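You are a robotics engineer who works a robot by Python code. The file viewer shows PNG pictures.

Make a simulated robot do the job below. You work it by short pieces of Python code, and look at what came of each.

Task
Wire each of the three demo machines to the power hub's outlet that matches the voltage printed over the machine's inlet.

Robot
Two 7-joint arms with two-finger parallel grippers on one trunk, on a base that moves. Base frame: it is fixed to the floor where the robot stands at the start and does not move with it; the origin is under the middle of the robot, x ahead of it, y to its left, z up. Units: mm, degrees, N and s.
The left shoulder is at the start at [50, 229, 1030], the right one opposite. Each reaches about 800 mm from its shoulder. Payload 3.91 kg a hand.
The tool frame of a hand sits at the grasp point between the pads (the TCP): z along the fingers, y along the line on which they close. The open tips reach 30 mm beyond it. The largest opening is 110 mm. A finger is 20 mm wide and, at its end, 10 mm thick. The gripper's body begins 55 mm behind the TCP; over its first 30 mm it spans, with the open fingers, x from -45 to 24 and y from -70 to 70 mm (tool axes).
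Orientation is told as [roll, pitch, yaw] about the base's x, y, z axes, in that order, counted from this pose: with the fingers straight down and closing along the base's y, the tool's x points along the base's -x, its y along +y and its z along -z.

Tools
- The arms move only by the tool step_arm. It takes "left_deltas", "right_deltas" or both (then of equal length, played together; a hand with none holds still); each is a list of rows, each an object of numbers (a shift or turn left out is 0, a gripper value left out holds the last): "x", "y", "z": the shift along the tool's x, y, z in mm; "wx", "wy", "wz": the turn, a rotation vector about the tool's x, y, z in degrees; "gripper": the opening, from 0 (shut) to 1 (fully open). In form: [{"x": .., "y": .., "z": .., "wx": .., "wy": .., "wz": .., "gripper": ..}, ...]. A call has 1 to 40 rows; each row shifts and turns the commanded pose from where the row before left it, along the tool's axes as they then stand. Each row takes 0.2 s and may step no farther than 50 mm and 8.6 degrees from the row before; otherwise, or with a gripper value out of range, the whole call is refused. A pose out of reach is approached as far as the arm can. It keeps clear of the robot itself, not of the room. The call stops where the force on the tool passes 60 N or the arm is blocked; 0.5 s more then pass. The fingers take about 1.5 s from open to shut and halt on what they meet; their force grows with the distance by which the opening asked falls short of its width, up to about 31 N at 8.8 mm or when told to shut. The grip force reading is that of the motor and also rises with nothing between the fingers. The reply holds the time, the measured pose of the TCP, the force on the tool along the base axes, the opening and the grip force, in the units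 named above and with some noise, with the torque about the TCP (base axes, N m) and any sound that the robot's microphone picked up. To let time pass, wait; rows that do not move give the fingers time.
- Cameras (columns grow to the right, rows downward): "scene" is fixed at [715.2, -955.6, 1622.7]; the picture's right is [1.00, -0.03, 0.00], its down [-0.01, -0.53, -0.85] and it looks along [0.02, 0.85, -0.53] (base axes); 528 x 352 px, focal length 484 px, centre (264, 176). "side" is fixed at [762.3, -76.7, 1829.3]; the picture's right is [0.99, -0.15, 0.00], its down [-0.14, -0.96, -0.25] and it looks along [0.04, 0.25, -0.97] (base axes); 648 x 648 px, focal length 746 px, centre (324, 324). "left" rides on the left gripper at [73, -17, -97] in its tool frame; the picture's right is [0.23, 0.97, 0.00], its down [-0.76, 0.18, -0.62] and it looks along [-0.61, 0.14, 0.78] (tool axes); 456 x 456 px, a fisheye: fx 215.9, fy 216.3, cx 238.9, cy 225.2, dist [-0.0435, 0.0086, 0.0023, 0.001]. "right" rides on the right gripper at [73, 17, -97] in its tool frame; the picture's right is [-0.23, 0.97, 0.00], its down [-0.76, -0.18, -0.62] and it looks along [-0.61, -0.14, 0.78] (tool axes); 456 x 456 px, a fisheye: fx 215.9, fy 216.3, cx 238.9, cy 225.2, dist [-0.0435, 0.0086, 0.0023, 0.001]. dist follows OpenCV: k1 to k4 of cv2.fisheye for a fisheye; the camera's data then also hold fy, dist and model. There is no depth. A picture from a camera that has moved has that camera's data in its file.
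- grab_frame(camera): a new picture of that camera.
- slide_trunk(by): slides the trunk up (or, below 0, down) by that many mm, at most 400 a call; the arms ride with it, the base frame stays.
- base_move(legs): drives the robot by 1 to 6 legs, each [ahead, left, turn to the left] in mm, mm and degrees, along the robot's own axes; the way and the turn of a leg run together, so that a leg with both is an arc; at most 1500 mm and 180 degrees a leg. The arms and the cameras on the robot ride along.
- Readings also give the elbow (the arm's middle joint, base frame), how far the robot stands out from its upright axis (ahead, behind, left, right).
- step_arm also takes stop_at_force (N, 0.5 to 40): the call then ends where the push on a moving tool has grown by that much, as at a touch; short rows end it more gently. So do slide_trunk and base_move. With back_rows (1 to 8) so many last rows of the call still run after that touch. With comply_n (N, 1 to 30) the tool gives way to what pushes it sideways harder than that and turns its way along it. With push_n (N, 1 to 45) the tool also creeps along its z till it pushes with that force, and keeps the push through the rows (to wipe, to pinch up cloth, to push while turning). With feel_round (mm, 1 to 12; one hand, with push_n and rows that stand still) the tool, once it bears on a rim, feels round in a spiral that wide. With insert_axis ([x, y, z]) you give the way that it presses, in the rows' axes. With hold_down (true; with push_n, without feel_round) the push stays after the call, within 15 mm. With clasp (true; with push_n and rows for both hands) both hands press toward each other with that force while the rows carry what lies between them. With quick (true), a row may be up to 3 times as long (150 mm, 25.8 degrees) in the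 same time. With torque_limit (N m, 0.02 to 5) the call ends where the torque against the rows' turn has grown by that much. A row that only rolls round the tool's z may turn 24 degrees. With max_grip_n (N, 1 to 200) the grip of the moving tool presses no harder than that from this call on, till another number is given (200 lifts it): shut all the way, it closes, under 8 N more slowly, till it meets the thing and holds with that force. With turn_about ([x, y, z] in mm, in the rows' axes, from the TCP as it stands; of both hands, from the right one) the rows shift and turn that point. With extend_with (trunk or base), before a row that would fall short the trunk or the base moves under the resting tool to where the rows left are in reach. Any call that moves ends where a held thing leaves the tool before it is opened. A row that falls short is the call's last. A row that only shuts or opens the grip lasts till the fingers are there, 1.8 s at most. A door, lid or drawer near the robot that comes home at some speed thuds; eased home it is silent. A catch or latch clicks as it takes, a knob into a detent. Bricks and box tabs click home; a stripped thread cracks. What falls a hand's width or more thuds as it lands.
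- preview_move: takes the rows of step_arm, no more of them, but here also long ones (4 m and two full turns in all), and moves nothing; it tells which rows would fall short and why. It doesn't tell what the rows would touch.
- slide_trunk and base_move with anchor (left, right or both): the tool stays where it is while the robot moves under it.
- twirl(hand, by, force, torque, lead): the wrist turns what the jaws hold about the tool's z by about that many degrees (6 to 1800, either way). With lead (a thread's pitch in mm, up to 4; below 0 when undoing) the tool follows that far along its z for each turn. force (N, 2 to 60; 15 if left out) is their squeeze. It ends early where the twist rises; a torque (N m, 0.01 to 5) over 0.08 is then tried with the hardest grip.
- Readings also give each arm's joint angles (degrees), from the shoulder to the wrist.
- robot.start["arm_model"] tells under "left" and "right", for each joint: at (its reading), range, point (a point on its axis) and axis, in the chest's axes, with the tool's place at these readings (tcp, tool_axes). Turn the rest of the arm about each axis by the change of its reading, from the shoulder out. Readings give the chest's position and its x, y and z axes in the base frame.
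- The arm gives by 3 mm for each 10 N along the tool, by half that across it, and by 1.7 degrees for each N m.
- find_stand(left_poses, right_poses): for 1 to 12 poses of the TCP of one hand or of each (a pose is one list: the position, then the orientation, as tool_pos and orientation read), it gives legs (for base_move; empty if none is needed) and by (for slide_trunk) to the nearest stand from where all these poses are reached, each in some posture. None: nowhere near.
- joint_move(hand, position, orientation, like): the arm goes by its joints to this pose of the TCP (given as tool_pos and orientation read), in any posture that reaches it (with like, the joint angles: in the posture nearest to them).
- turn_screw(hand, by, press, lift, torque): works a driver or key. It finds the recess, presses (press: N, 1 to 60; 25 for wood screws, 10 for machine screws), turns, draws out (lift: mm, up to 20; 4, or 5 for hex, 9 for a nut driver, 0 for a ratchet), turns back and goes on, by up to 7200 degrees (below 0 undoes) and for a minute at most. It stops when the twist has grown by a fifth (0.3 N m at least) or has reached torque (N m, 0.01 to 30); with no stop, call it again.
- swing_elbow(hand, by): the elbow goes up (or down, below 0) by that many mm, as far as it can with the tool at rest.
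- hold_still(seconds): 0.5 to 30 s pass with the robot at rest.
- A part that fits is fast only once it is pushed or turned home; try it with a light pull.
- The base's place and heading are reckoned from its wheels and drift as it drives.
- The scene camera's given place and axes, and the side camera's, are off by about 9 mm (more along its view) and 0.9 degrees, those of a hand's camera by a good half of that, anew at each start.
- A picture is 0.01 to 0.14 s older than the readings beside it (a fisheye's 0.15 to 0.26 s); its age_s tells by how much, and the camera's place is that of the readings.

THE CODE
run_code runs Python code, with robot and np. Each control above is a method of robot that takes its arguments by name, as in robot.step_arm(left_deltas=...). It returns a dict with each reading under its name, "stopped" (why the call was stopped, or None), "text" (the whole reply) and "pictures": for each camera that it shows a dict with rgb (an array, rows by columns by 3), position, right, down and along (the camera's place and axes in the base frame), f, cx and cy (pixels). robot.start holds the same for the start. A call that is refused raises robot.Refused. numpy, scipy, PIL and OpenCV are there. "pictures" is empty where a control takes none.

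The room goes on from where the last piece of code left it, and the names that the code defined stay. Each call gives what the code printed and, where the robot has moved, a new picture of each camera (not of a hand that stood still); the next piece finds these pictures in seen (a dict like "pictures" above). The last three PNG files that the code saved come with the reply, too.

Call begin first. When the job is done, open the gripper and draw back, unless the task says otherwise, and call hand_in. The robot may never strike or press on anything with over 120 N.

Request:
begin()

```text
The code runs in /workdir/runs/start0.
t: 0.0
left_tool_pos: [493.3, 268.3, 1025.7]
left_orientation: [0.0, 0.0, 0.2]
left_wrist_force: [0.3, 0.3, 0.4]
left_wrist_torque: [-0.02, 0.01, 0.02]
left_gripper_width: 110.1
left_grip_force: 0.0
left_joint angles: [102.4, 44.4, -74.2, 83.3, -83.4, 115.2, -138.3]
left_elbow: [274.8, 433.4, 1086.8]
right_tool_pos: [410.2, -68.4, 1094.5]
right_orientation: [0.0, 0.0, 0.0]
right_wrist_force: [0.1, -0.4, -0.1]
right_wrist_torque: [0.0, -0.02, 0.0]
right_gripper_width: 109.9
right_grip_force: 0.0
right_joint angles: [112.7, 21.0, -72.6, 87.1, -67.9, 115.2, -105.6]
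right_elbow: [323.3, -323.8, 1151.1]
trunk travel left (down, up): [-250.0, 253.0]
robot x, y, heading: [1.4, -4.4, 0.3]
stands out: [542.0, 295.0, 501.0, 390.0]
chest position: [-0.6, 0.3, 1029.0]
chest axes: [[1.0, 0.0, 0.0], [0.0, 1.0, 0.0], [0.0, 0.0, 1.0]]
at 0 s; pictures: scene, right, left, side
```

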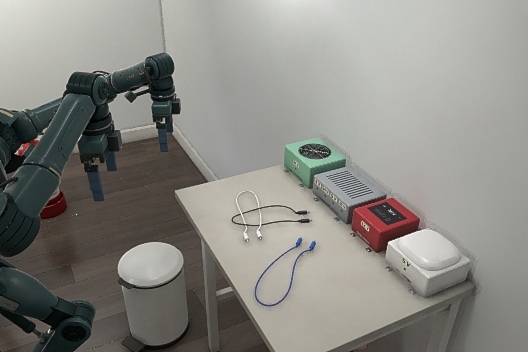

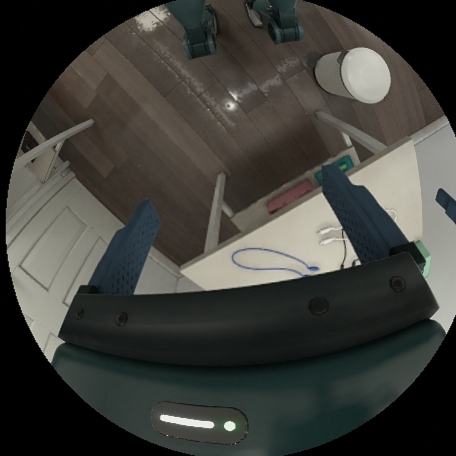

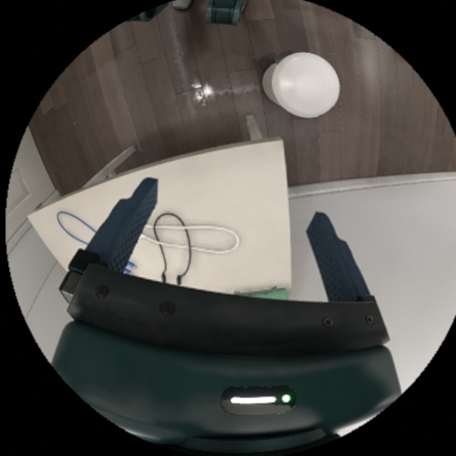

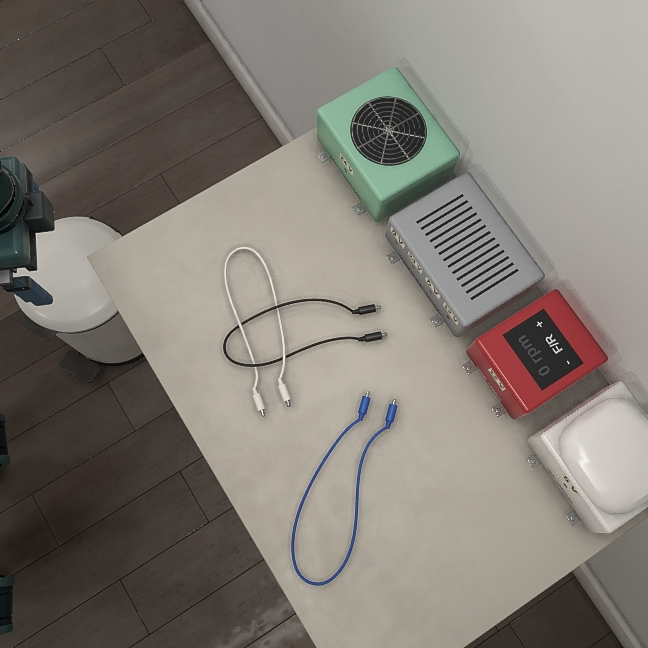

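```python
from PIL import Image
import cv2, json
S=robot.start
print(S.keys())
print(S['arm_model'])
P=S['pictures']
for k,v in P.items():
    print(k,{a:b for a,b in v.items() if a!='rgb'})
def crop(pic,box,scale,name):
    im=Image.fromarray(pic['rgb'] if isinstance(pic,dict) else pic).crop(box)
    im=im.resize((int(im.width*scale),int(im.height*scale)),Image.BICUBIC); im.save(name)
crop(P['scene'],(260,120,490,310),5,'a.png')
crop(P['side'],(300,50,648,560),2.5,'b.png')
crop(P['side'],(200,220,420,450),5,'c.png')
```

```text
dict_keys(['stopped', 'text', 't', 'left_tool_pos', 'left_orientation', 'left_wrist_force', 'left_wrist_torque', 'left_gripper_width', 'left_grip_force', 'left_joint angles', 'left_elbow', 'right_tool_pos', 'right_orientation', 'right_wrist_force', 'right_wrist_torque', 'right_gripper_width', 'right_grip_force', 'right_joint angles', 'right_elbow', 'trunk travel left (down, up)', 'robot x, y, heading', 'stands out', 'chest position', 'chest axes', 'pictures', 'arm_model'])
{'left': {'at': [102.36, 44.35, -74.18, 83.28, -83.38, 115.16, -138.25], 'range': [[-66.0, 170.0], [-23.0, 147.0], [-147.0, 147.0], [2.0, 144.0], [-164.0, 164.0], [-115.0, 115.0], [-172.0, 172.0]], 'point': [[50.0, 164.6, 0.0], [50.0, 229.0, 0.0], [115.0, 294.0, 14.2], [278.5, 432.0, 55.7], [355.9, 389.7, 98.6], [493.9, 267.0, 185.4], [493.9, 267.0, 130.4]], 'axis': [[0.0, -1.0, 0.0], [-0.2141, 0.0, 0.9768], [-0.6985, -0.6991, -0.1531], [0.3921, -0.1949, -0.899], [-0.6763, 0.6014, -0.4254], [0.6646, 0.7472, -0.0003], [0.0, 0.0004, 1.0]], 'slides': [False, False, False, False, False, False, False], 'tcp': [493.9, 267.0, -4.6], 'tool_axes': [[-1.0, -0.0016, 0.0], [-0.0016, 1.0, -0.0004], [0.0, -0.0004, -1.0]]}, 'right': {'at': [112.73, 20.99, -72.62, 87.12, -67.95, 115.16, -105.56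], 'range': [[-66.0, 170.0], [-23.0, 147.0], [-147.0, 147.0], [2.0, 144.0], [-164.0, 164.0], [-115.0, 115.0], [-172.0, 172.0]], 'point': [[50.0, -164.6, 0.0], [50.0, -229.0, 0.0], [130.1, -262.3, 33.5], [321.0, -322.2, 120.0], [361.3, -246.6, 167.6], [410.8, -68.7, 254.3], [410.8, -68.7, 199.3]], 'axis': [[0.0, -1.0, 0.0], [0.3863, 0.0, -0.9224], [0.8612, -0.3582, 0.3607], [-0.4674, -0.2789, 0.8389], [0.2429, 0.8719, 0.4252], [-0.9633, 0.2683, 0.0001], [-0.0001, 0.0, -1.0]], 'slides': [False, False, False, False, False, False, False], 'tcp': [410.8, -68.7, 64.3], 'tool_axes': [[-1.0, 0.0001, 0.0001], [0.0001, 1.0, 0.0], [-0.0001, 0.0, -1.0]]}}
scene {'position': array([ 715.2, -955.6, 1622.7]), 'right': array([ 0.9997, -0.0261,  0.    ]), 'down': array([-0.0138, -0.528 , -0.8492]), 'along': array([ 0.0222,  0.8489, -0.5281]), 'f': 483.6, 'cx': 264.0, 'cy': 176.0, 'age_s': 0.073}
right {'position': array([ 339.4,  -52.6, 1191. ]), 'right': array([ 2.274e-01,  9.738e-01, -2.000e-04]), 'down': array([ 0.7614, -0.1777,  0.6235]), 'along': array([ 0.6071, -0.1419, -0.7818]), 'f': 215.9, 'cx': 238.9, 'cy': 225.2, 'fy': 216.3, 'dist': array([-0.0435,  0.0086,  0.0023,  0.001 ]), 'model': 'fisheye', 'age_s': 0.193}
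left {'position': array([ 422.4,  250.2, 1123.4]), 'right': array([-0.2285,  0.9736, -0.0011]), 'down': array([0.7613, 0.1794, 0.6231]), 'along': array([ 0.6068,  0.1415, -0.7821]), 'f': 215.9, 'cx': 238.9, 'cy': 225.2, 'fy': 216.3, 'dist': array([-0.0435,  0.0086,  0.0023,  0.001 ]), 'model': 'fisheye', 'age_s': 0.182}
side {'position': array([ 762.3,  -76.7, 1829.3]), 'right': array([ 0.989 , -0.1478,  0.    ]), 'down': array([-0.1429, -0.9564, -0.2548]), 'along': array([ 0.0377,  0.252 , -0.967 ]), 'f': 745.7, 'cx': 324.0, 'cy': 324.0, 'age_s': 0.11}
at 0 s; pictures: a.png, b.png, c.png
```

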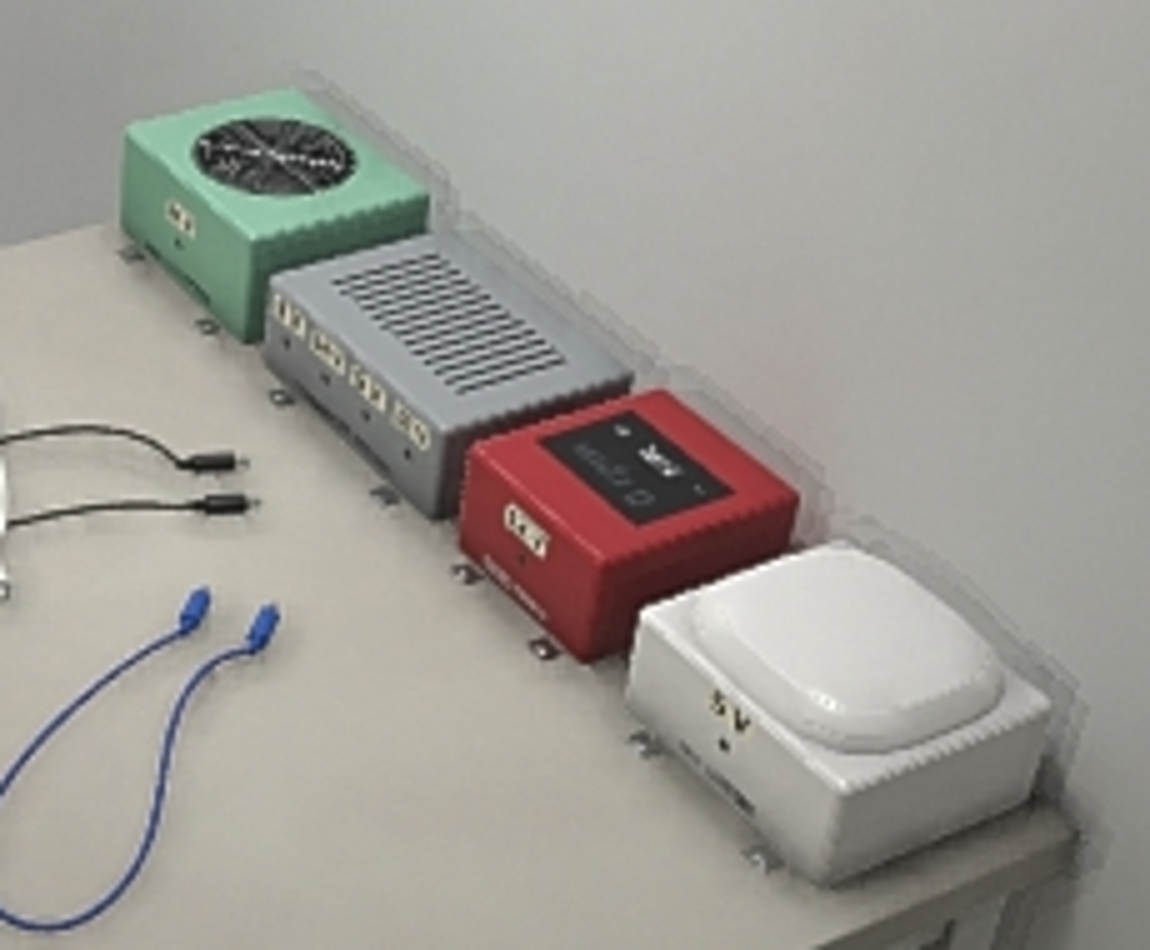

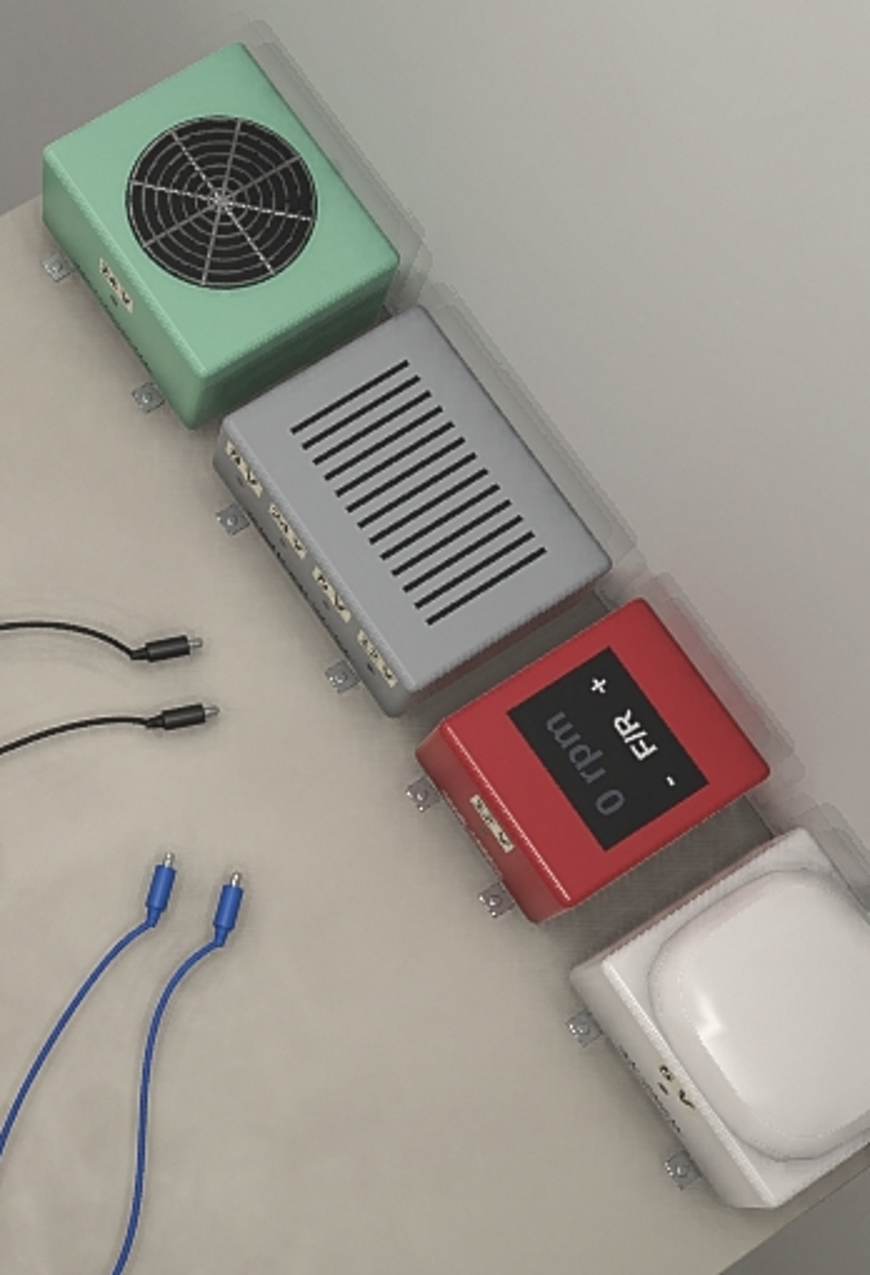

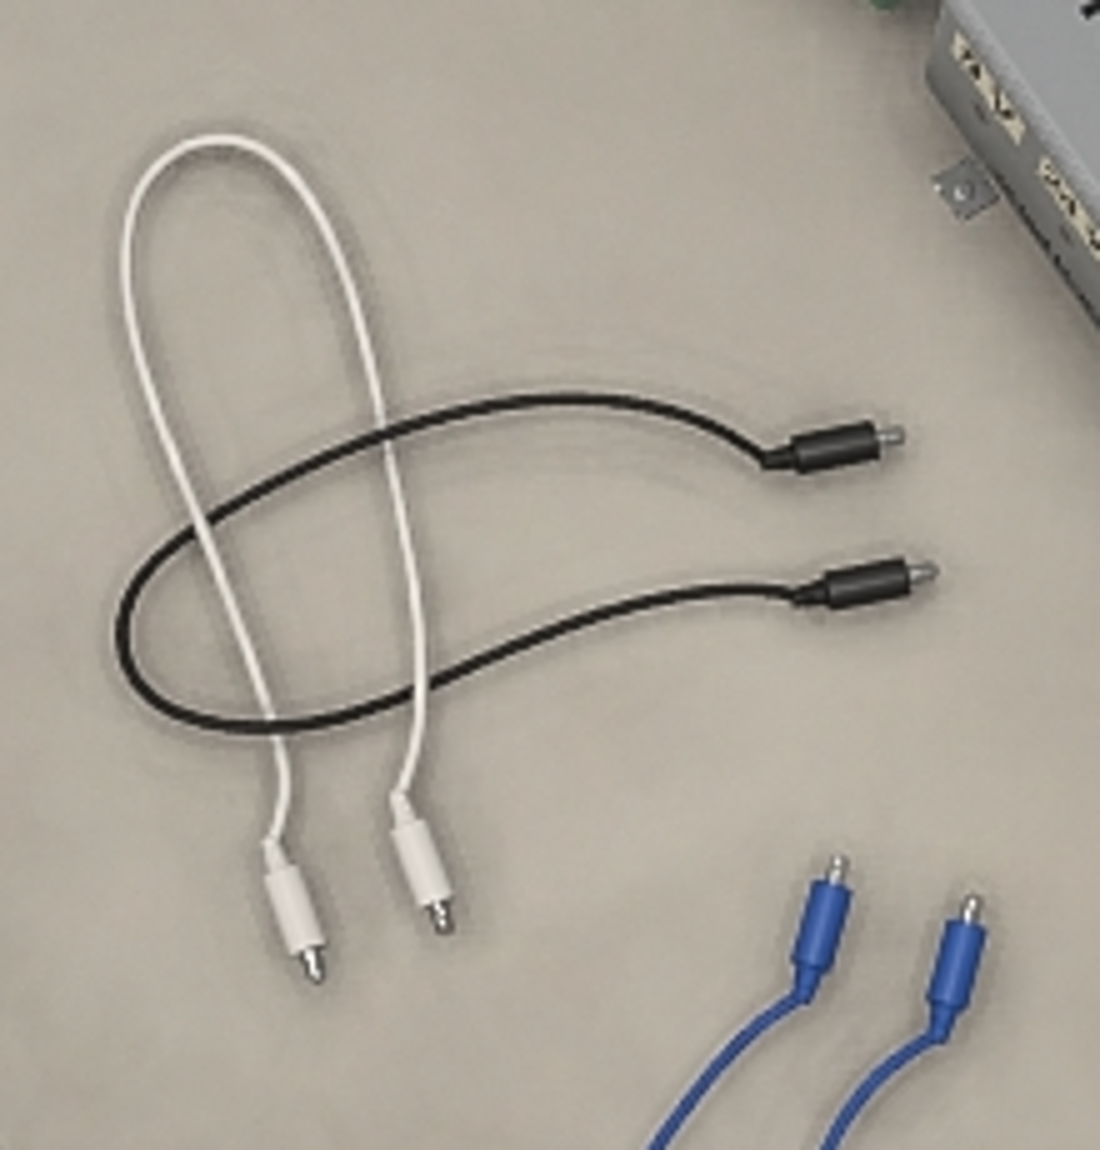

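```python
from scipy.spatial.transform import Rotation as Rot
np.set_printoptions(precision=2,suppress=True,linewidth=160)
def ray(c,u,v):
    x=(u-c['cx'])/c['f']; y=(v-c['cy'])/c.get('fy',c['f'])
    if c.get('model')=='fisheye':
        td=np.hypot(x,y); k=c['dist']; t=td
        for _ in range(20):
            f=t*(1+k[0]*t**2+k[1]*t**4+k[2]*t**6+k[3]*t**8)-td
            df=1+3*k[0]*t**2+5*k[1]*t**4+7*k[2]*t**6+9*k[3]*t**8
            t-=f/df
        s=np.sin(t)/max(td,1e-9)
        d=np.array([x*s,y*s,np.cos(t)])
    else: d=np.array([x,y,1.])
    d=d[0]*np.array(c['right'])+d[1]*np.array(c['down'])+d[2]*np.array(c['along'])
    return np.array(c['position'],float),d/np.linalg.norm(d)
def proj(c,p):
    p=np.atleast_2d(np.array(p,float))-c['position']
    x=p@c['right'];y=p@c['down'];z=p@c['along']
    if c.get('model')=='fisheye':
        r=np.hypot(x,y);t=np.arctan2(r,z);k=c['dist']
        td=t*(1+k[0]*t**2+k[1]*t**4+k[2]*t**6+k[3]*t**8)
        s=td/np.maximum(r,1e-9)
        o=np.stack([c['cx']+c['f']*x*s,c['cy']+c['fy']*y*s],-1)
    else: o=np.stack([c['cx']+c['f']*x/z,c['cy']+c['f']*y/z],-1)
    return o.squeeze()
def tri(*obs):
    A=np.zeros((3,3));b=np.zeros(3);R=[]
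    for c,u,v in obs:
        o,d=ray(c,u,v);M=np.eye(3)-np.outer(d,d);A+=M;b+=M@o;R.append((o,M))
    p=np.linalg.solve(A,b)
    return p,[round(float(np.linalg.norm(M@(p-o))),1) for o,M in R]
def onz(c,u,v,z):
    o,d=ray(c,u,v);return o+d*(z-o[2])/d[2]
sc,sd=P['scene'],P['side']
pairs={'tablecorner':((175,190),(88,257)),
'blk1':((302,212.5),(367,309)),'blk2':((305,221),(373,337)),
'blue1':((299.5,242),(364.5,405)),'blue2':((312.5,245.5),(391.5,413)),
'wh1':((246,236.5),(259,401)),'wh2':((259,234),(284,392)),
'g_tl':((285,145.5),(318,110)),'g_tr':((310,168),(381,200)),'g_hole':((295.6,168.6),(346,170.4)),
'w_hole':((405,269),(565,485)),'w_tl':((388,243),(541,433)),
'h1':((317.4,188.6),(396.4,243.4)),'h4':((341.6,210.8),(448.4,318)),
'br1':((286,171),(323,157)),'br8':((412,292),(572,518))}
for k,(a,b) in pairs.items():
    print(k,*tri((sc,*a),(sd,*b)))
```

```text
tablecorner [461.84 361.59 754.03] [1.5, 1.5]
blk1 [865.06 214.37 764.36] [5.3, 5.3]
blk2 [868.21 170.51 765.62] [3.8, 3.8]
blue1 [841.42  72.87 768.02] [1.9, 1.9]
blue2 [876.37  55.75 769.35] [3.0, 3.0]
wh1 [693.66 100.92 767.57] [1.0, 1.0]
wh2 [730.48 108.15 769.87] [1.5, 1.5]
g_tl [833.56 511.83 832.53] [7.6, 7.6]
g_tr [902.14 352.38 837.02] [7.2, 7.2]
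g_hole [864.55 429.23 788.99] [7.3, 7.3]
w_hole [1086.86  -78.62  803.61] [3.0, 3.0]
w_tl [1061.15   -7.24  827.33] [4.9, 4.9]
h1 [920.65 299.44 793.48] [6.1, 6.1]
h4 [974.89 174.76 797.76] [5.2, 5.2]
br1 [836.14 475.88 751.51] [7.1, 7.1]
br8 [1096.68 -123.41  770.65] [3.0, 3.0]
at 0 s; pictures: none, as the robot has not moved
```

```python
crop(P['scene'],(0,40,300,352),3.5,'a.png')
crop(P['right'],(100,0,456,300),3,'b.png')
R_,L_=P['right'],P['left']
print('wheel', onz(R_,200,55,100), onz(R_,285,40,100), onz(L_,225,22,100))
print('bin', tri((sc,150,262),(R_,366,75),(L_,305,85),(sd,70,272)))
print('corner', tri((sc,175,190),(R_,413,138),(L_,283,140),(sd,88,257)))
print('corner2', tri((R_,180,268),(L_,28,215)))
print('leg', onz(R_,222,175,0),onz(R_,318,113,0),onz(L_,132,148,0),onz(L_,251,117,0))
h=np.radians(23.6);U=np.array([np.cos(h),np.sin(h),0]);V=np.array([-np.sin(h),np.cos(h),0])
def W(u,v,z): return U*u+V*v+np.array([0,0,z])
for v in (47,-140,-230,-507):
    pose=[list(W(944,v,820))+[0,0,23.6]]
    print(v,robot.find_stand(left_poses=pose)['text'])
    print(v,robot.find_stand(right_poses=pose)['text'])
```

```text
wheel [ 145.85 -196.18  100.  ] [150.89 214.34 100.  ] [130.83 118.39 100.  ]
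bin (array([337.33, 468.18, 371.14]), [26.8, 11.6, 27.2, 26.3])
corner (array([480.82, 337.33, 788.57]), [20.6, 6.0, 15.4, 11.4])
corner2 (array([ 803.89, -352.19,  767.35]), [7.1, 7.1])
leg [ 862.07 -280.2     0.  ] [581.96 346.64   0.  ] [ 876.92 -285.91    0.  ] [592.41 352.35   0.  ]
47 legs: [[375.0, 0.0, 0.0]]
by: 0.0
47 legs: [[375.0, 0.0, 0.0], [0.0, 0.0, 90.0]]
by: 0.0
-140 legs: [[375.0, 0.0, 0.0]]
by: 0.0
-140 legs: [[375.0, 0.0, 0.0], [0.0, 0.0, 60.0]]
by: 0.0
-230 legs: [[450.0, -75.0, 0.0]]
by: 0.0
-230 legs: [[450.0, 0.0, 0.0], [0.0, 0.0, 30.0]]
by: 0.0
-507 legs: [[525.0, -300.0, 0.0]]
by: 0.0
-507 legs: [[450.0, 0.0, 0.0], [0.0, 0.0, 30.0]]
by: 0.0
at 0 s; pictures: scene, side, a.png, b.png
```

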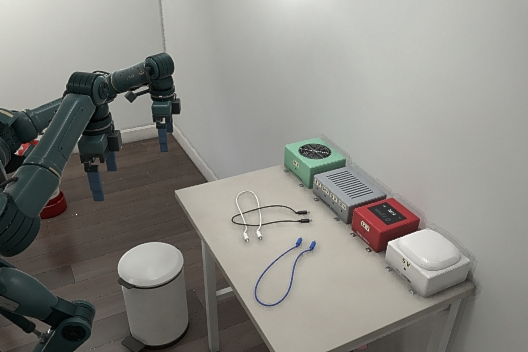

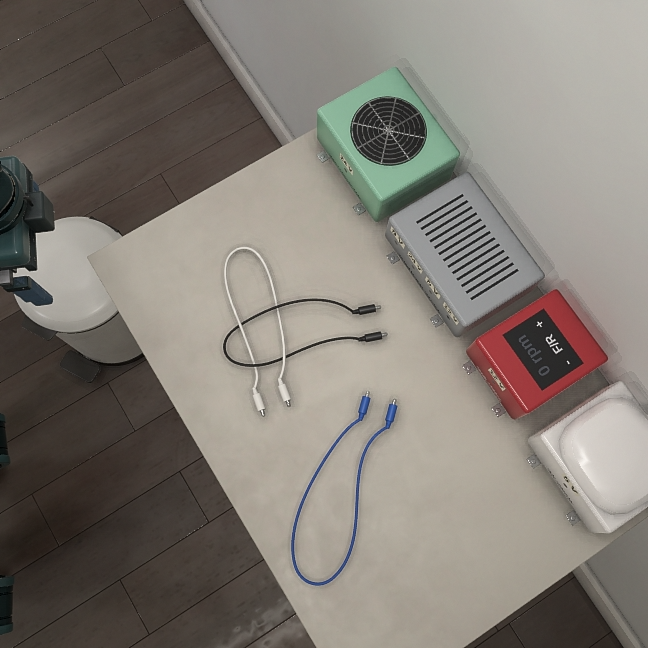

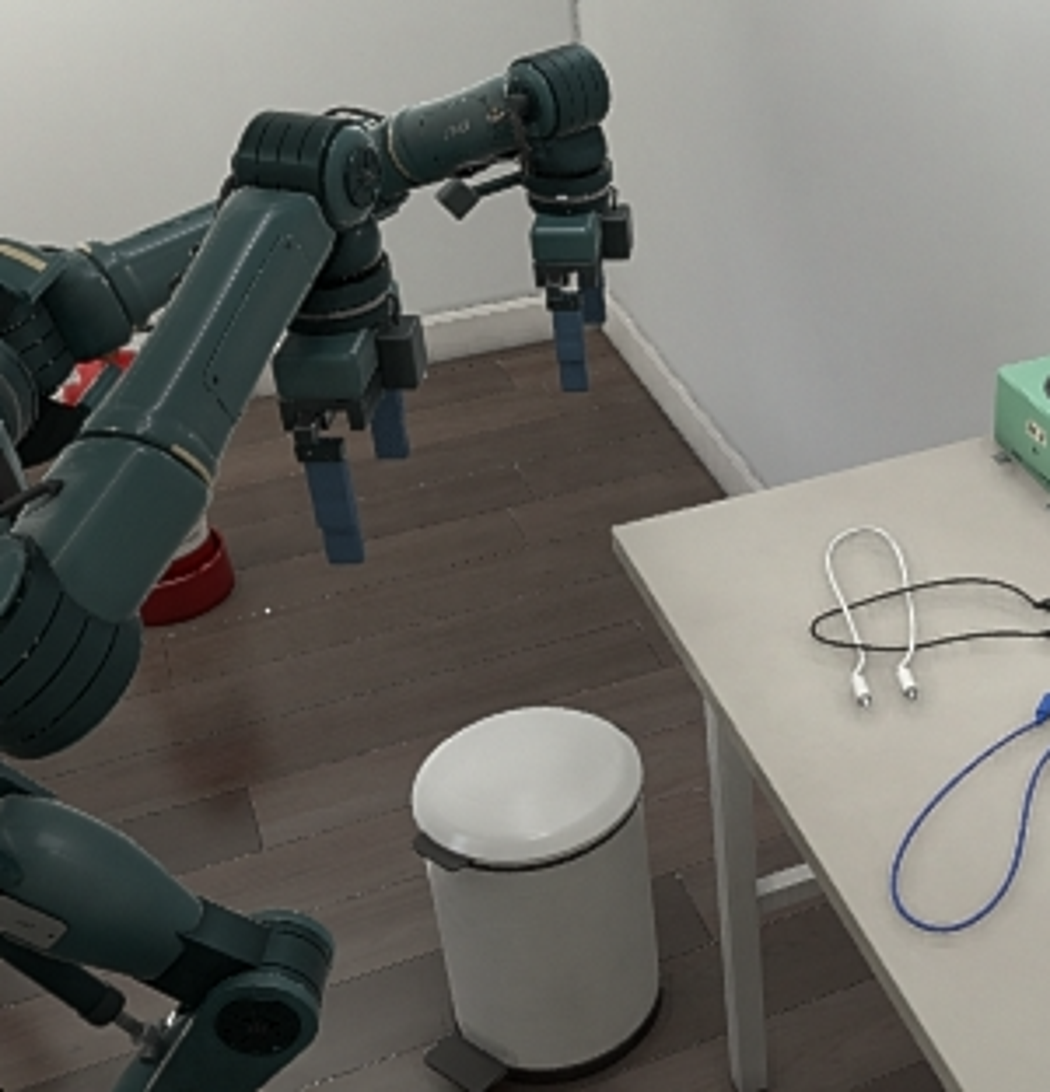

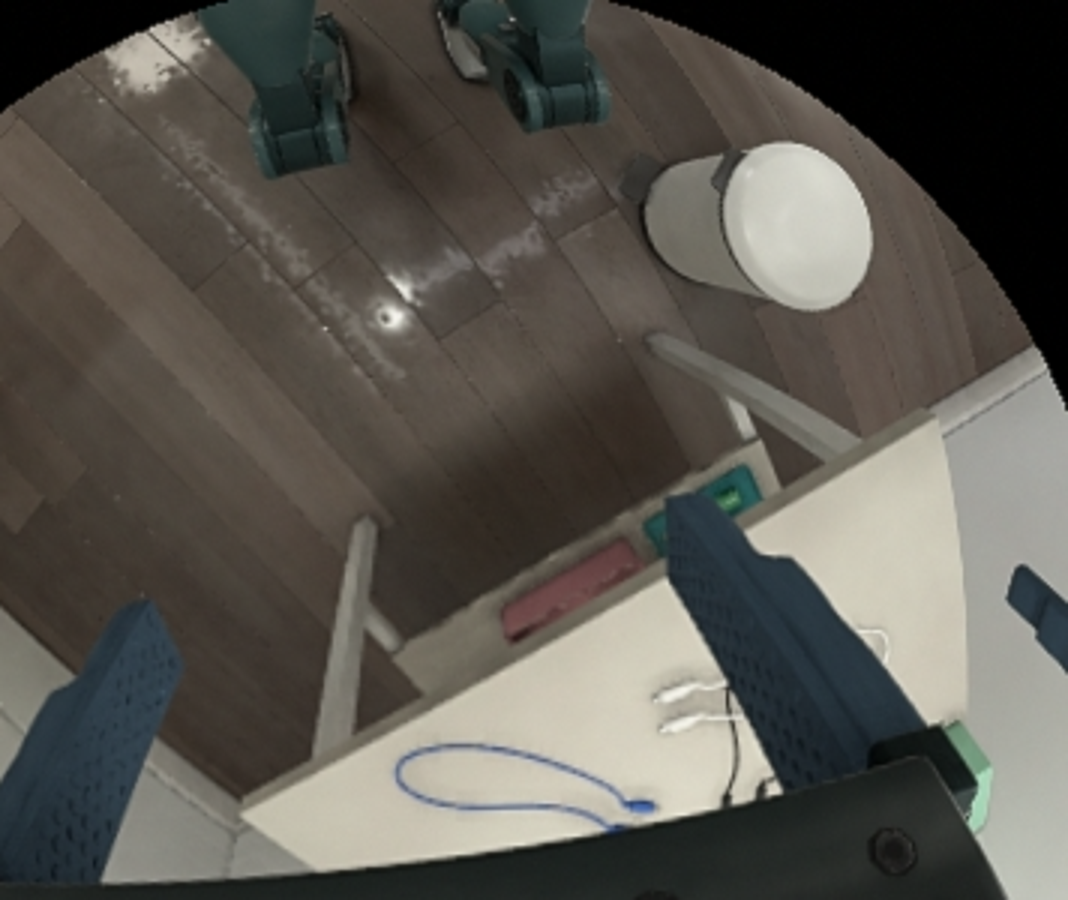

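```python
r=robot.base_move(legs=[[0,0,23.3],[60,-215,0],[240,0,0]])
print(r['text'])
```

```text
t: 5.3
left_tool_pos: [703.1, 367.5, 1026.0]
left_orientation: [0.0, 0.0, 23.5]
left_wrist_force: [0.1, 0.4, 0.4]
left_wrist_torque: [0.02, 0.02, -0.02]
left_gripper_width: 110.1
left_grip_force: 0.1
left_joint angles: [102.4, 44.3, -74.2, 83.3, -83.4, 115.2, -138.2]
left_elbow: [439.6, 432.1, 1081.7]
right_tool_pos: [761.2, 26.3, 1094.9]
right_orientation: [0.0, 0.0, 23.3]
right_wrist_force: [0.6, -0.2, -0.7]
right_wrist_torque: [0.0, -0.01, -0.04]
right_gripper_width: 109.9
right_grip_force: 0.1
right_joint angles: [112.7, 21.0, -72.6, 87.1, -67.9, 115.2, -105.6]
right_elbow: [779.1, -241.5, 1151.7]
trunk travel left (down, up): [-250.0, 253.0]
robot x, y, heading: [358.6, -71.4, 23.5]
stands out: [542.0, 295.0, 501.0, 390.0]
chest position: [355.9, -74.3, 1028.3]
chest axes: [[0.9177, 0.3972, -0.0003], [-0.3972, 0.9177, -0.0001], [0.0003, 0.0002, 1.0]]
at 5 s; pictures: scene, right, left, side
```

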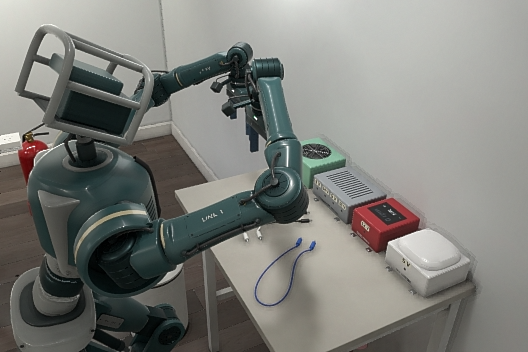

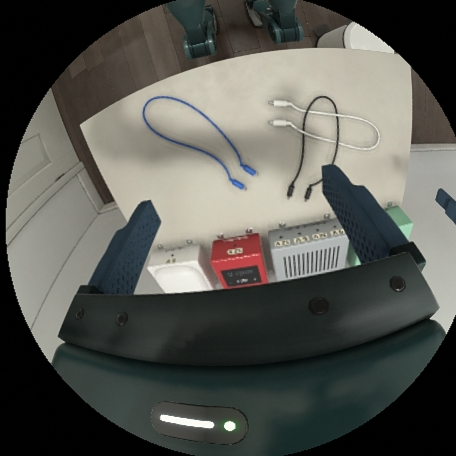

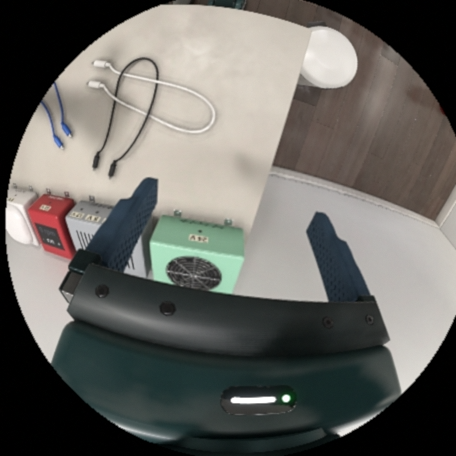

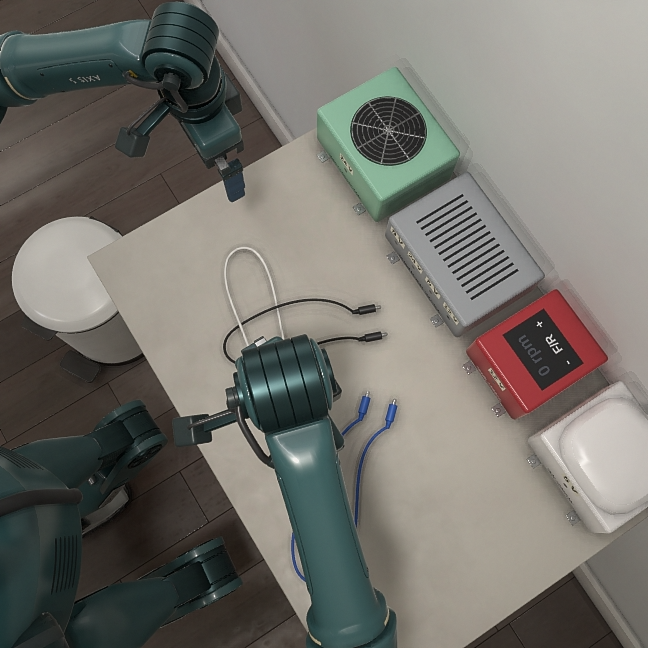

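```python
R0=np.diag([-1.,1,-1])
ST={}
def upd(r):
    for k,v in r.items():
        if k not in('pictures',): ST[k]=v
    return r
def Rof(o): return Rot.from_euler('xyz',o,degrees=True).as_matrix()@R0
def oof(R): return Rot.from_matrix(R@R0.T).as_euler('xyz',degrees=True)
def pose(h): return np.array(ST[h+'_tool_pos'],float),Rof(ST[h+'_orientation'])
def T(p): p=np.array(p,float); return np.stack([p@U,p@V,p[...,2]],-1)
H0=23.6
def Rt(yaw=0,pitch=0,roll=0):
    # yaw relative to the table; pitch>0 : fingers point forward
    return Rot.from_euler('z',H0+yaw,degrees=True).as_matrix()@Rot.from_euler('y',-pitch,degrees=True).as_matrix()@Rot.from_euler('x',roll,degrees=True).as_matrix()@R0
def rows_to(p0,Ra,p1,Rb,step=30,ang=7,grip=None):
    rv=Rot.from_matrix(Ra.T@Rb).as_rotvec(degrees=True)
    n=max(1,int(np.ceil(max(np.linalg.norm(p1-p0)/step,np.linalg.norm(rv)/ang))))
    rows=[];Rc=Ra.copy();dR=Rot.from_rotvec(rv/n,degrees=True).as_matrix()
    for i in range(n):
        d=Rc.T@((p1-p0)/n)
        row=dict(x=d[0],y=d[1],z=d[2],wx=rv[0]/n,wy=rv[1]/n,wz=rv[2]/n)
        row={k:float(x) for k,x in row.items()}
        if grip is not None: row['gripper']=float(grip)
        rows.append(row);Rc=Rc@dR
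    return rows
def brief(h,r=None):
    p,R=pose(h);o=np.array(ST[h+'_orientation']);
    print(h,'uvz',T(p),'ori',o-[0,0,H0],'F',T(ST[h+'_wrist_force']),'w',ST[h+'_gripper_width'],'gf',ST[h+'_grip_force'],'stop',ST['stopped'], 't',ST['t'])
    if r is not None:
        for l in r['text'].split('\n'):
            if not l.startswith(('t:','left_','right_','trunk','robot x','stands','chest')): print('   >',l)
def go(h,uvz=None,R=None,step=30,ang=7,grip=None,quiet=False,**kw):
    p0,Ra=pose(h)
    p1=p0 if uvz is None else W(*uvz); Rb=Ra if R is None else R
    rows=rows_to(p0,Ra,p1,Rb,step,ang,grip)
    while rows:
        r=upd(robot.step_arm(**{h+'_deltas':rows[:40]},**kw));rows=rows[40:]
        if r['stopped']: break
    if not quiet: brief(h,r)
    return r
def prev(h,uvz,R):
    p0,Ra=pose(h)
    print(robot.preview_move(**{h+'_deltas':rows_to(p0,Ra,W(*uvz),R,45,8)})['text'])
r=upd(robot.base_move(legs=[[110,0,0]],stop_at_force=10))
print(r['text'])
print(T(r['chest position']))
prev('right',(880,-230,860),Rt())
prev('left',(880,47,860),Rt())
```

```text
t: 8.0
left_tool_pos: [806.3, 410.6, 1026.1]
left_orientation: [0.0, 0.0, 23.5]
left_wrist_force: [-0.3, 0.4, 0.1]
left_wrist_torque: [-0.01, -0.01, 0.02]
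left_gripper_width: 110.1
left_grip_force: 0.0
left_joint angles: [102.4, 44.3, -74.2, 83.3, -83.4, 115.2, -138.3]
left_elbow: [539.6, 475.4, 1083.9]
right_tool_pos: [863.0, 69.7, 1095.1]
right_orientation: [0.0, 0.0, 23.2]
right_wrist_force: [0.2, -0.5, 0.1]
right_wrist_torque: [-0.02, 0.02, -0.01]
right_gripper_width: 109.9
right_grip_force: 0.1
right_joint angles: [112.7, 21.0, -72.6, 87.1, -67.9, 115.2, -105.6]
right_elbow: [882.8, -200.8, 1148.6]
trunk travel left (down, up): [-250.0, 253.0]
robot x, y, heading: [455.2, -30.4, 23.3]
stands out: [542.0, 295.0, 501.0, 390.0]
chest position: [457.6, -30.1, 1031.6]
chest axes: [[0.9185, 0.3953, -0.0004], [-0.3953, 0.9185, 0.0], [0.0003, 0.0002, 1.0]]
[ 407.28 -210.78 1031.6 ]
every row is in reach
every row is in reach
at 8 s; pictures: scene, right, left, side
```

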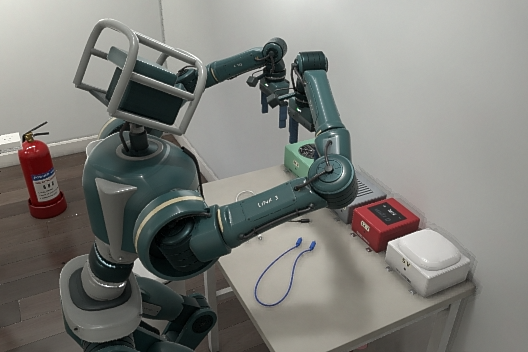

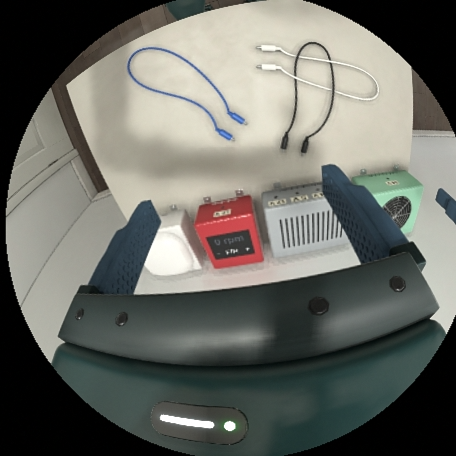

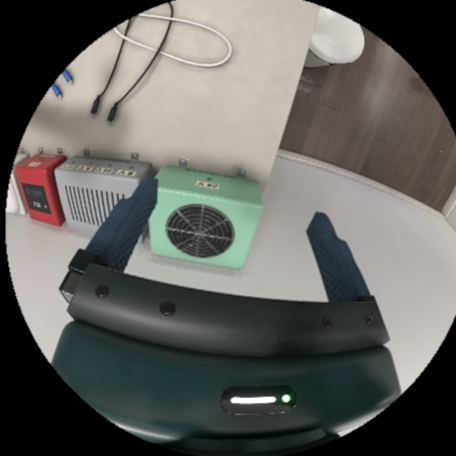

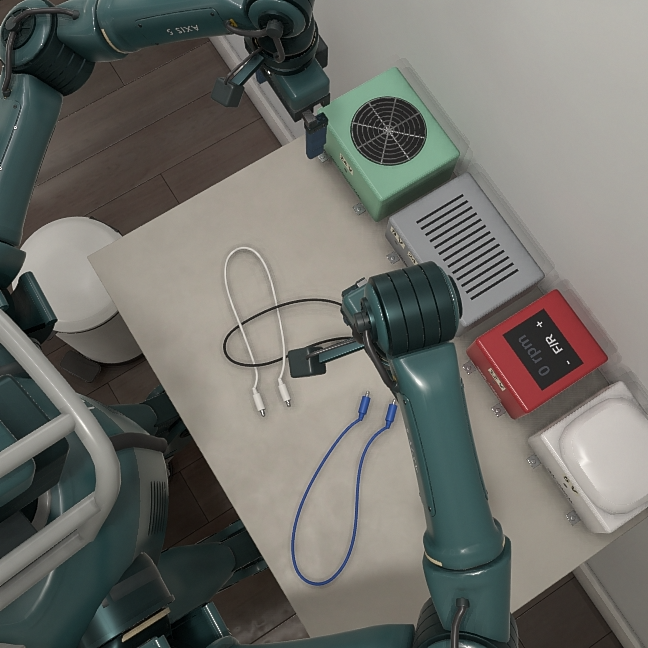

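```python
LOG={}
def snap(cam,name=None,n=1):
    c=robot.grab_frame(camera=cam)['pictures'][cam]
    if n>1:
        acc=c['rgb'].astype(float);ks=['position','right','down','along'];s={k:np.array(c[k],float) for k in ks}
        for i in range(n-1):
            d=robot.grab_frame(camera=cam)['pictures'][cam];acc+=d['rgb']
            for k in ks:s[k]+=d[k]
        c=dict(c);c['rgb']=(acc/n).round().astype(np.uint8)
        for k in ks:c[k]=s[k]/n
    if name: LOG[name]=c
    return c
def planeview(c,o,ex,ey,xr,yr,s,name=None,grid=None,ex_sign=1):
    xs=np.arange(xr[0],xr[1],np.sign(xr[1]-xr[0])/s);ys=np.arange(yr[0],yr[1],np.sign(yr[1]-yr[0])/s)
    X,Y=np.meshgrid(xs,ys);pts=o+X[...,None]*ex+Y[...,None]*ey
    uv=proj(c,pts.reshape(-1,3)).reshape(*X.shape,2).astype(np.float32)
    im=cv2.remap(c['rgb'],uv[...,0]-PO,uv[...,1]-PO,cv2.INTER_CUBIC)
    if grid:
        for g in range(int(np.ceil(min(xr)/grid)*grid),int(max(xr)),grid):
            i=int(round(abs(g-xr[0])*s));cv2.line(im,(i,0),(i,10),(255,0,0),1);cv2.putText(im,str(g),(i-14,22),0,0.38,(255,0,0),1)
            for g2 in range(int(np.ceil(min(yr)/grid)*grid),int(max(yr)),grid):
                j=int(round(abs(g2-yr[0])*s));cv2.circle(im,(i,j),1,(255,0,0),-1)
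        for g in range(int(np.ceil(min(yr)/grid)*grid),int(max(yr)),grid):
            j=int(round(abs(g-yr[0])*s));cv2.line(im,(0,j),(10,j),(255,0,0),1);cv2.putText(im,str(g),(12,j+4),0,0.38,(255,0,0),1)
    if name: Image.fromarray(im).save(name)
    return im
PO=0.5
Z=np.array([0,0,1.])
def front(c,u,vr,zr,s,name=None,grid=20): return planeview(c,U*u,V,Z,vr,zr,s,name,grid)
def top(c,z,vr,ur,s,name=None,grid=20): return planeview(c,Z*z,V,U,vr,ur,s,name,grid)
go('right',(880,-200,900),Rt())
go('left',(880,60,900),Rt())
go('right',(915,-190,835),Rt())
go('left',(915,60,835),Rt())
a=snap('right','r1',3);b=snap('left','l1',3)
front(a,964,(0,-420),(860,740),3,'a.png')
front(b,964,(150,-150),(860,740),3,'b.png')
```

```text
right uvz [ 878.91 -199.56  899.3 ] ori [-0.1  0.2  0.2] F [-0.41  0.07 -0.4 ] w 109.9 gf 0.0 stop None t 10.2
   > right joints allow a turn about the tool's z of: [310.0, -60.0]
left uvz [877.56  59.11 899.4 ] ori [ 0.   0.  -0.1] F [ 0.4   0.15 -0.3 ] w 110.1 gf 0.1 stop None t 11.6
   > left joints allow a turn about the tool's z of: [30.0, -300.0]
right uvz [ 914.3  -191.01  835.2 ] ori [-0.1  0.2  0.2] F [-0.13  0.71 -0.2 ] w 109.9 gf 0.0 stop None t 12.7
   > right joints allow a turn about the tool's z of: [290.0, -50.0]
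left uvz [916.73  60.34 835.2 ] ori [ 0.   0.1 -0.2] F [-0.5  -0.65  0.5 ] w 110.1 gf 0.0 stop None t 13.7
   > left joints allow a turn about the tool's z of: [30.0, -310.0]
at 14 s; pictures: scene, right, left, side, a.png, b.png
```

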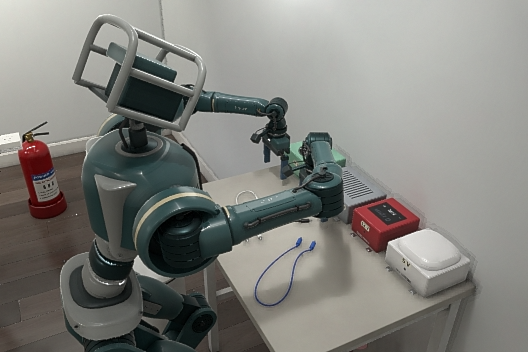

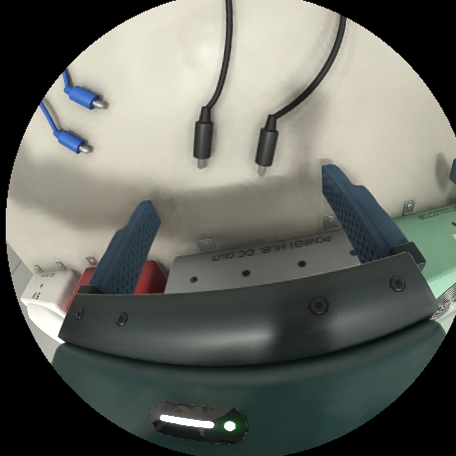

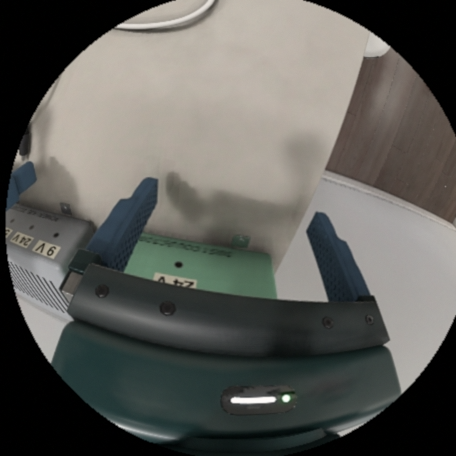

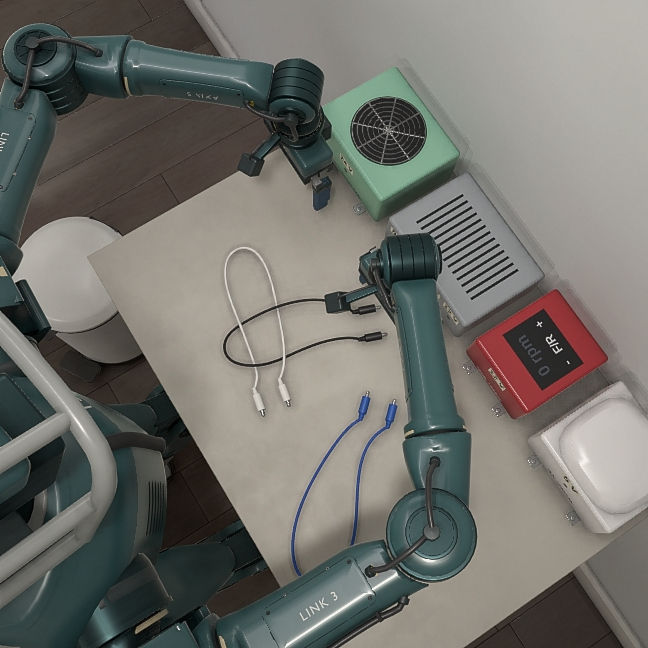

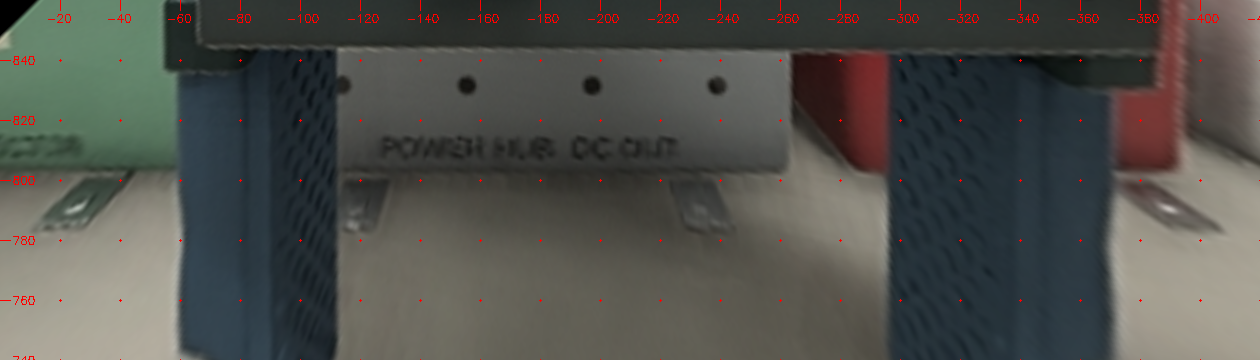

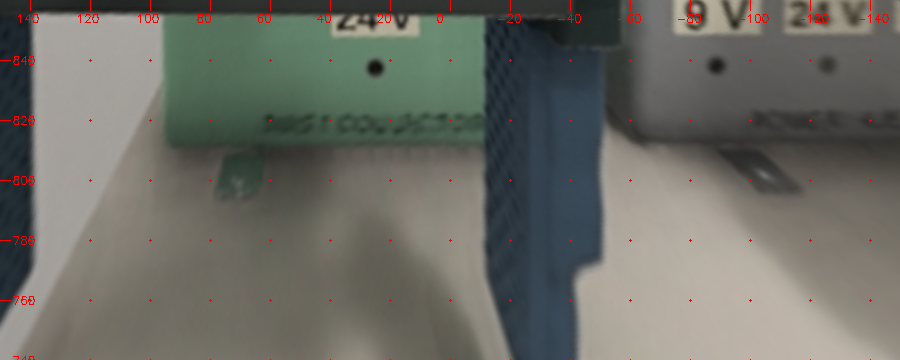

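```python
go('left',(870,100,900),Rt())
b=snap('left','l2',3)
go('right',(900,-190,890),Rt(0,15))
a=snap('right','r2',3)
go('right',(930,-330,890),Rt(0,15))
a2=snap('right','r3',3)
front(a,990,(0,-420),(880,740),3,'a.png')
front(a2,990,(-140,-560),(880,740),3,'b.png')
front(b,990,(150,-150),(880,740),3,'c.png')
```

```text
left uvz [871.17 100.43 899.2 ] ori [-0.1 -0.1  0.3] F [-0.11 -0.5   0.1 ] w 110.1 gf 0.1 stop None t 14.8
   > left joints allow a turn about the tool's z of: [30.0, -310.0]
right uvz [ 900.52 -189.58  890.6 ] ori [  0.2 -15.2  -0.3] F [-0.17  0.62  0.3 ] w 109.9 gf 0.2 stop None t 15.9
   > right joints allow a turn about the tool's z of: [270.0, -70.0]
right uvz [ 927.35 -329.74  889.8 ] ori [  0.4 -15.2  -0.2] F [-0.22 -0.01  0.1 ] w 109.9 gf 0.0 stop None t 17.3
   > right joints allow a turn about the tool's z of: [290.0, -50.0]
at 17 s; pictures: scene, right, left, side, a.png, b.png, c.png
```

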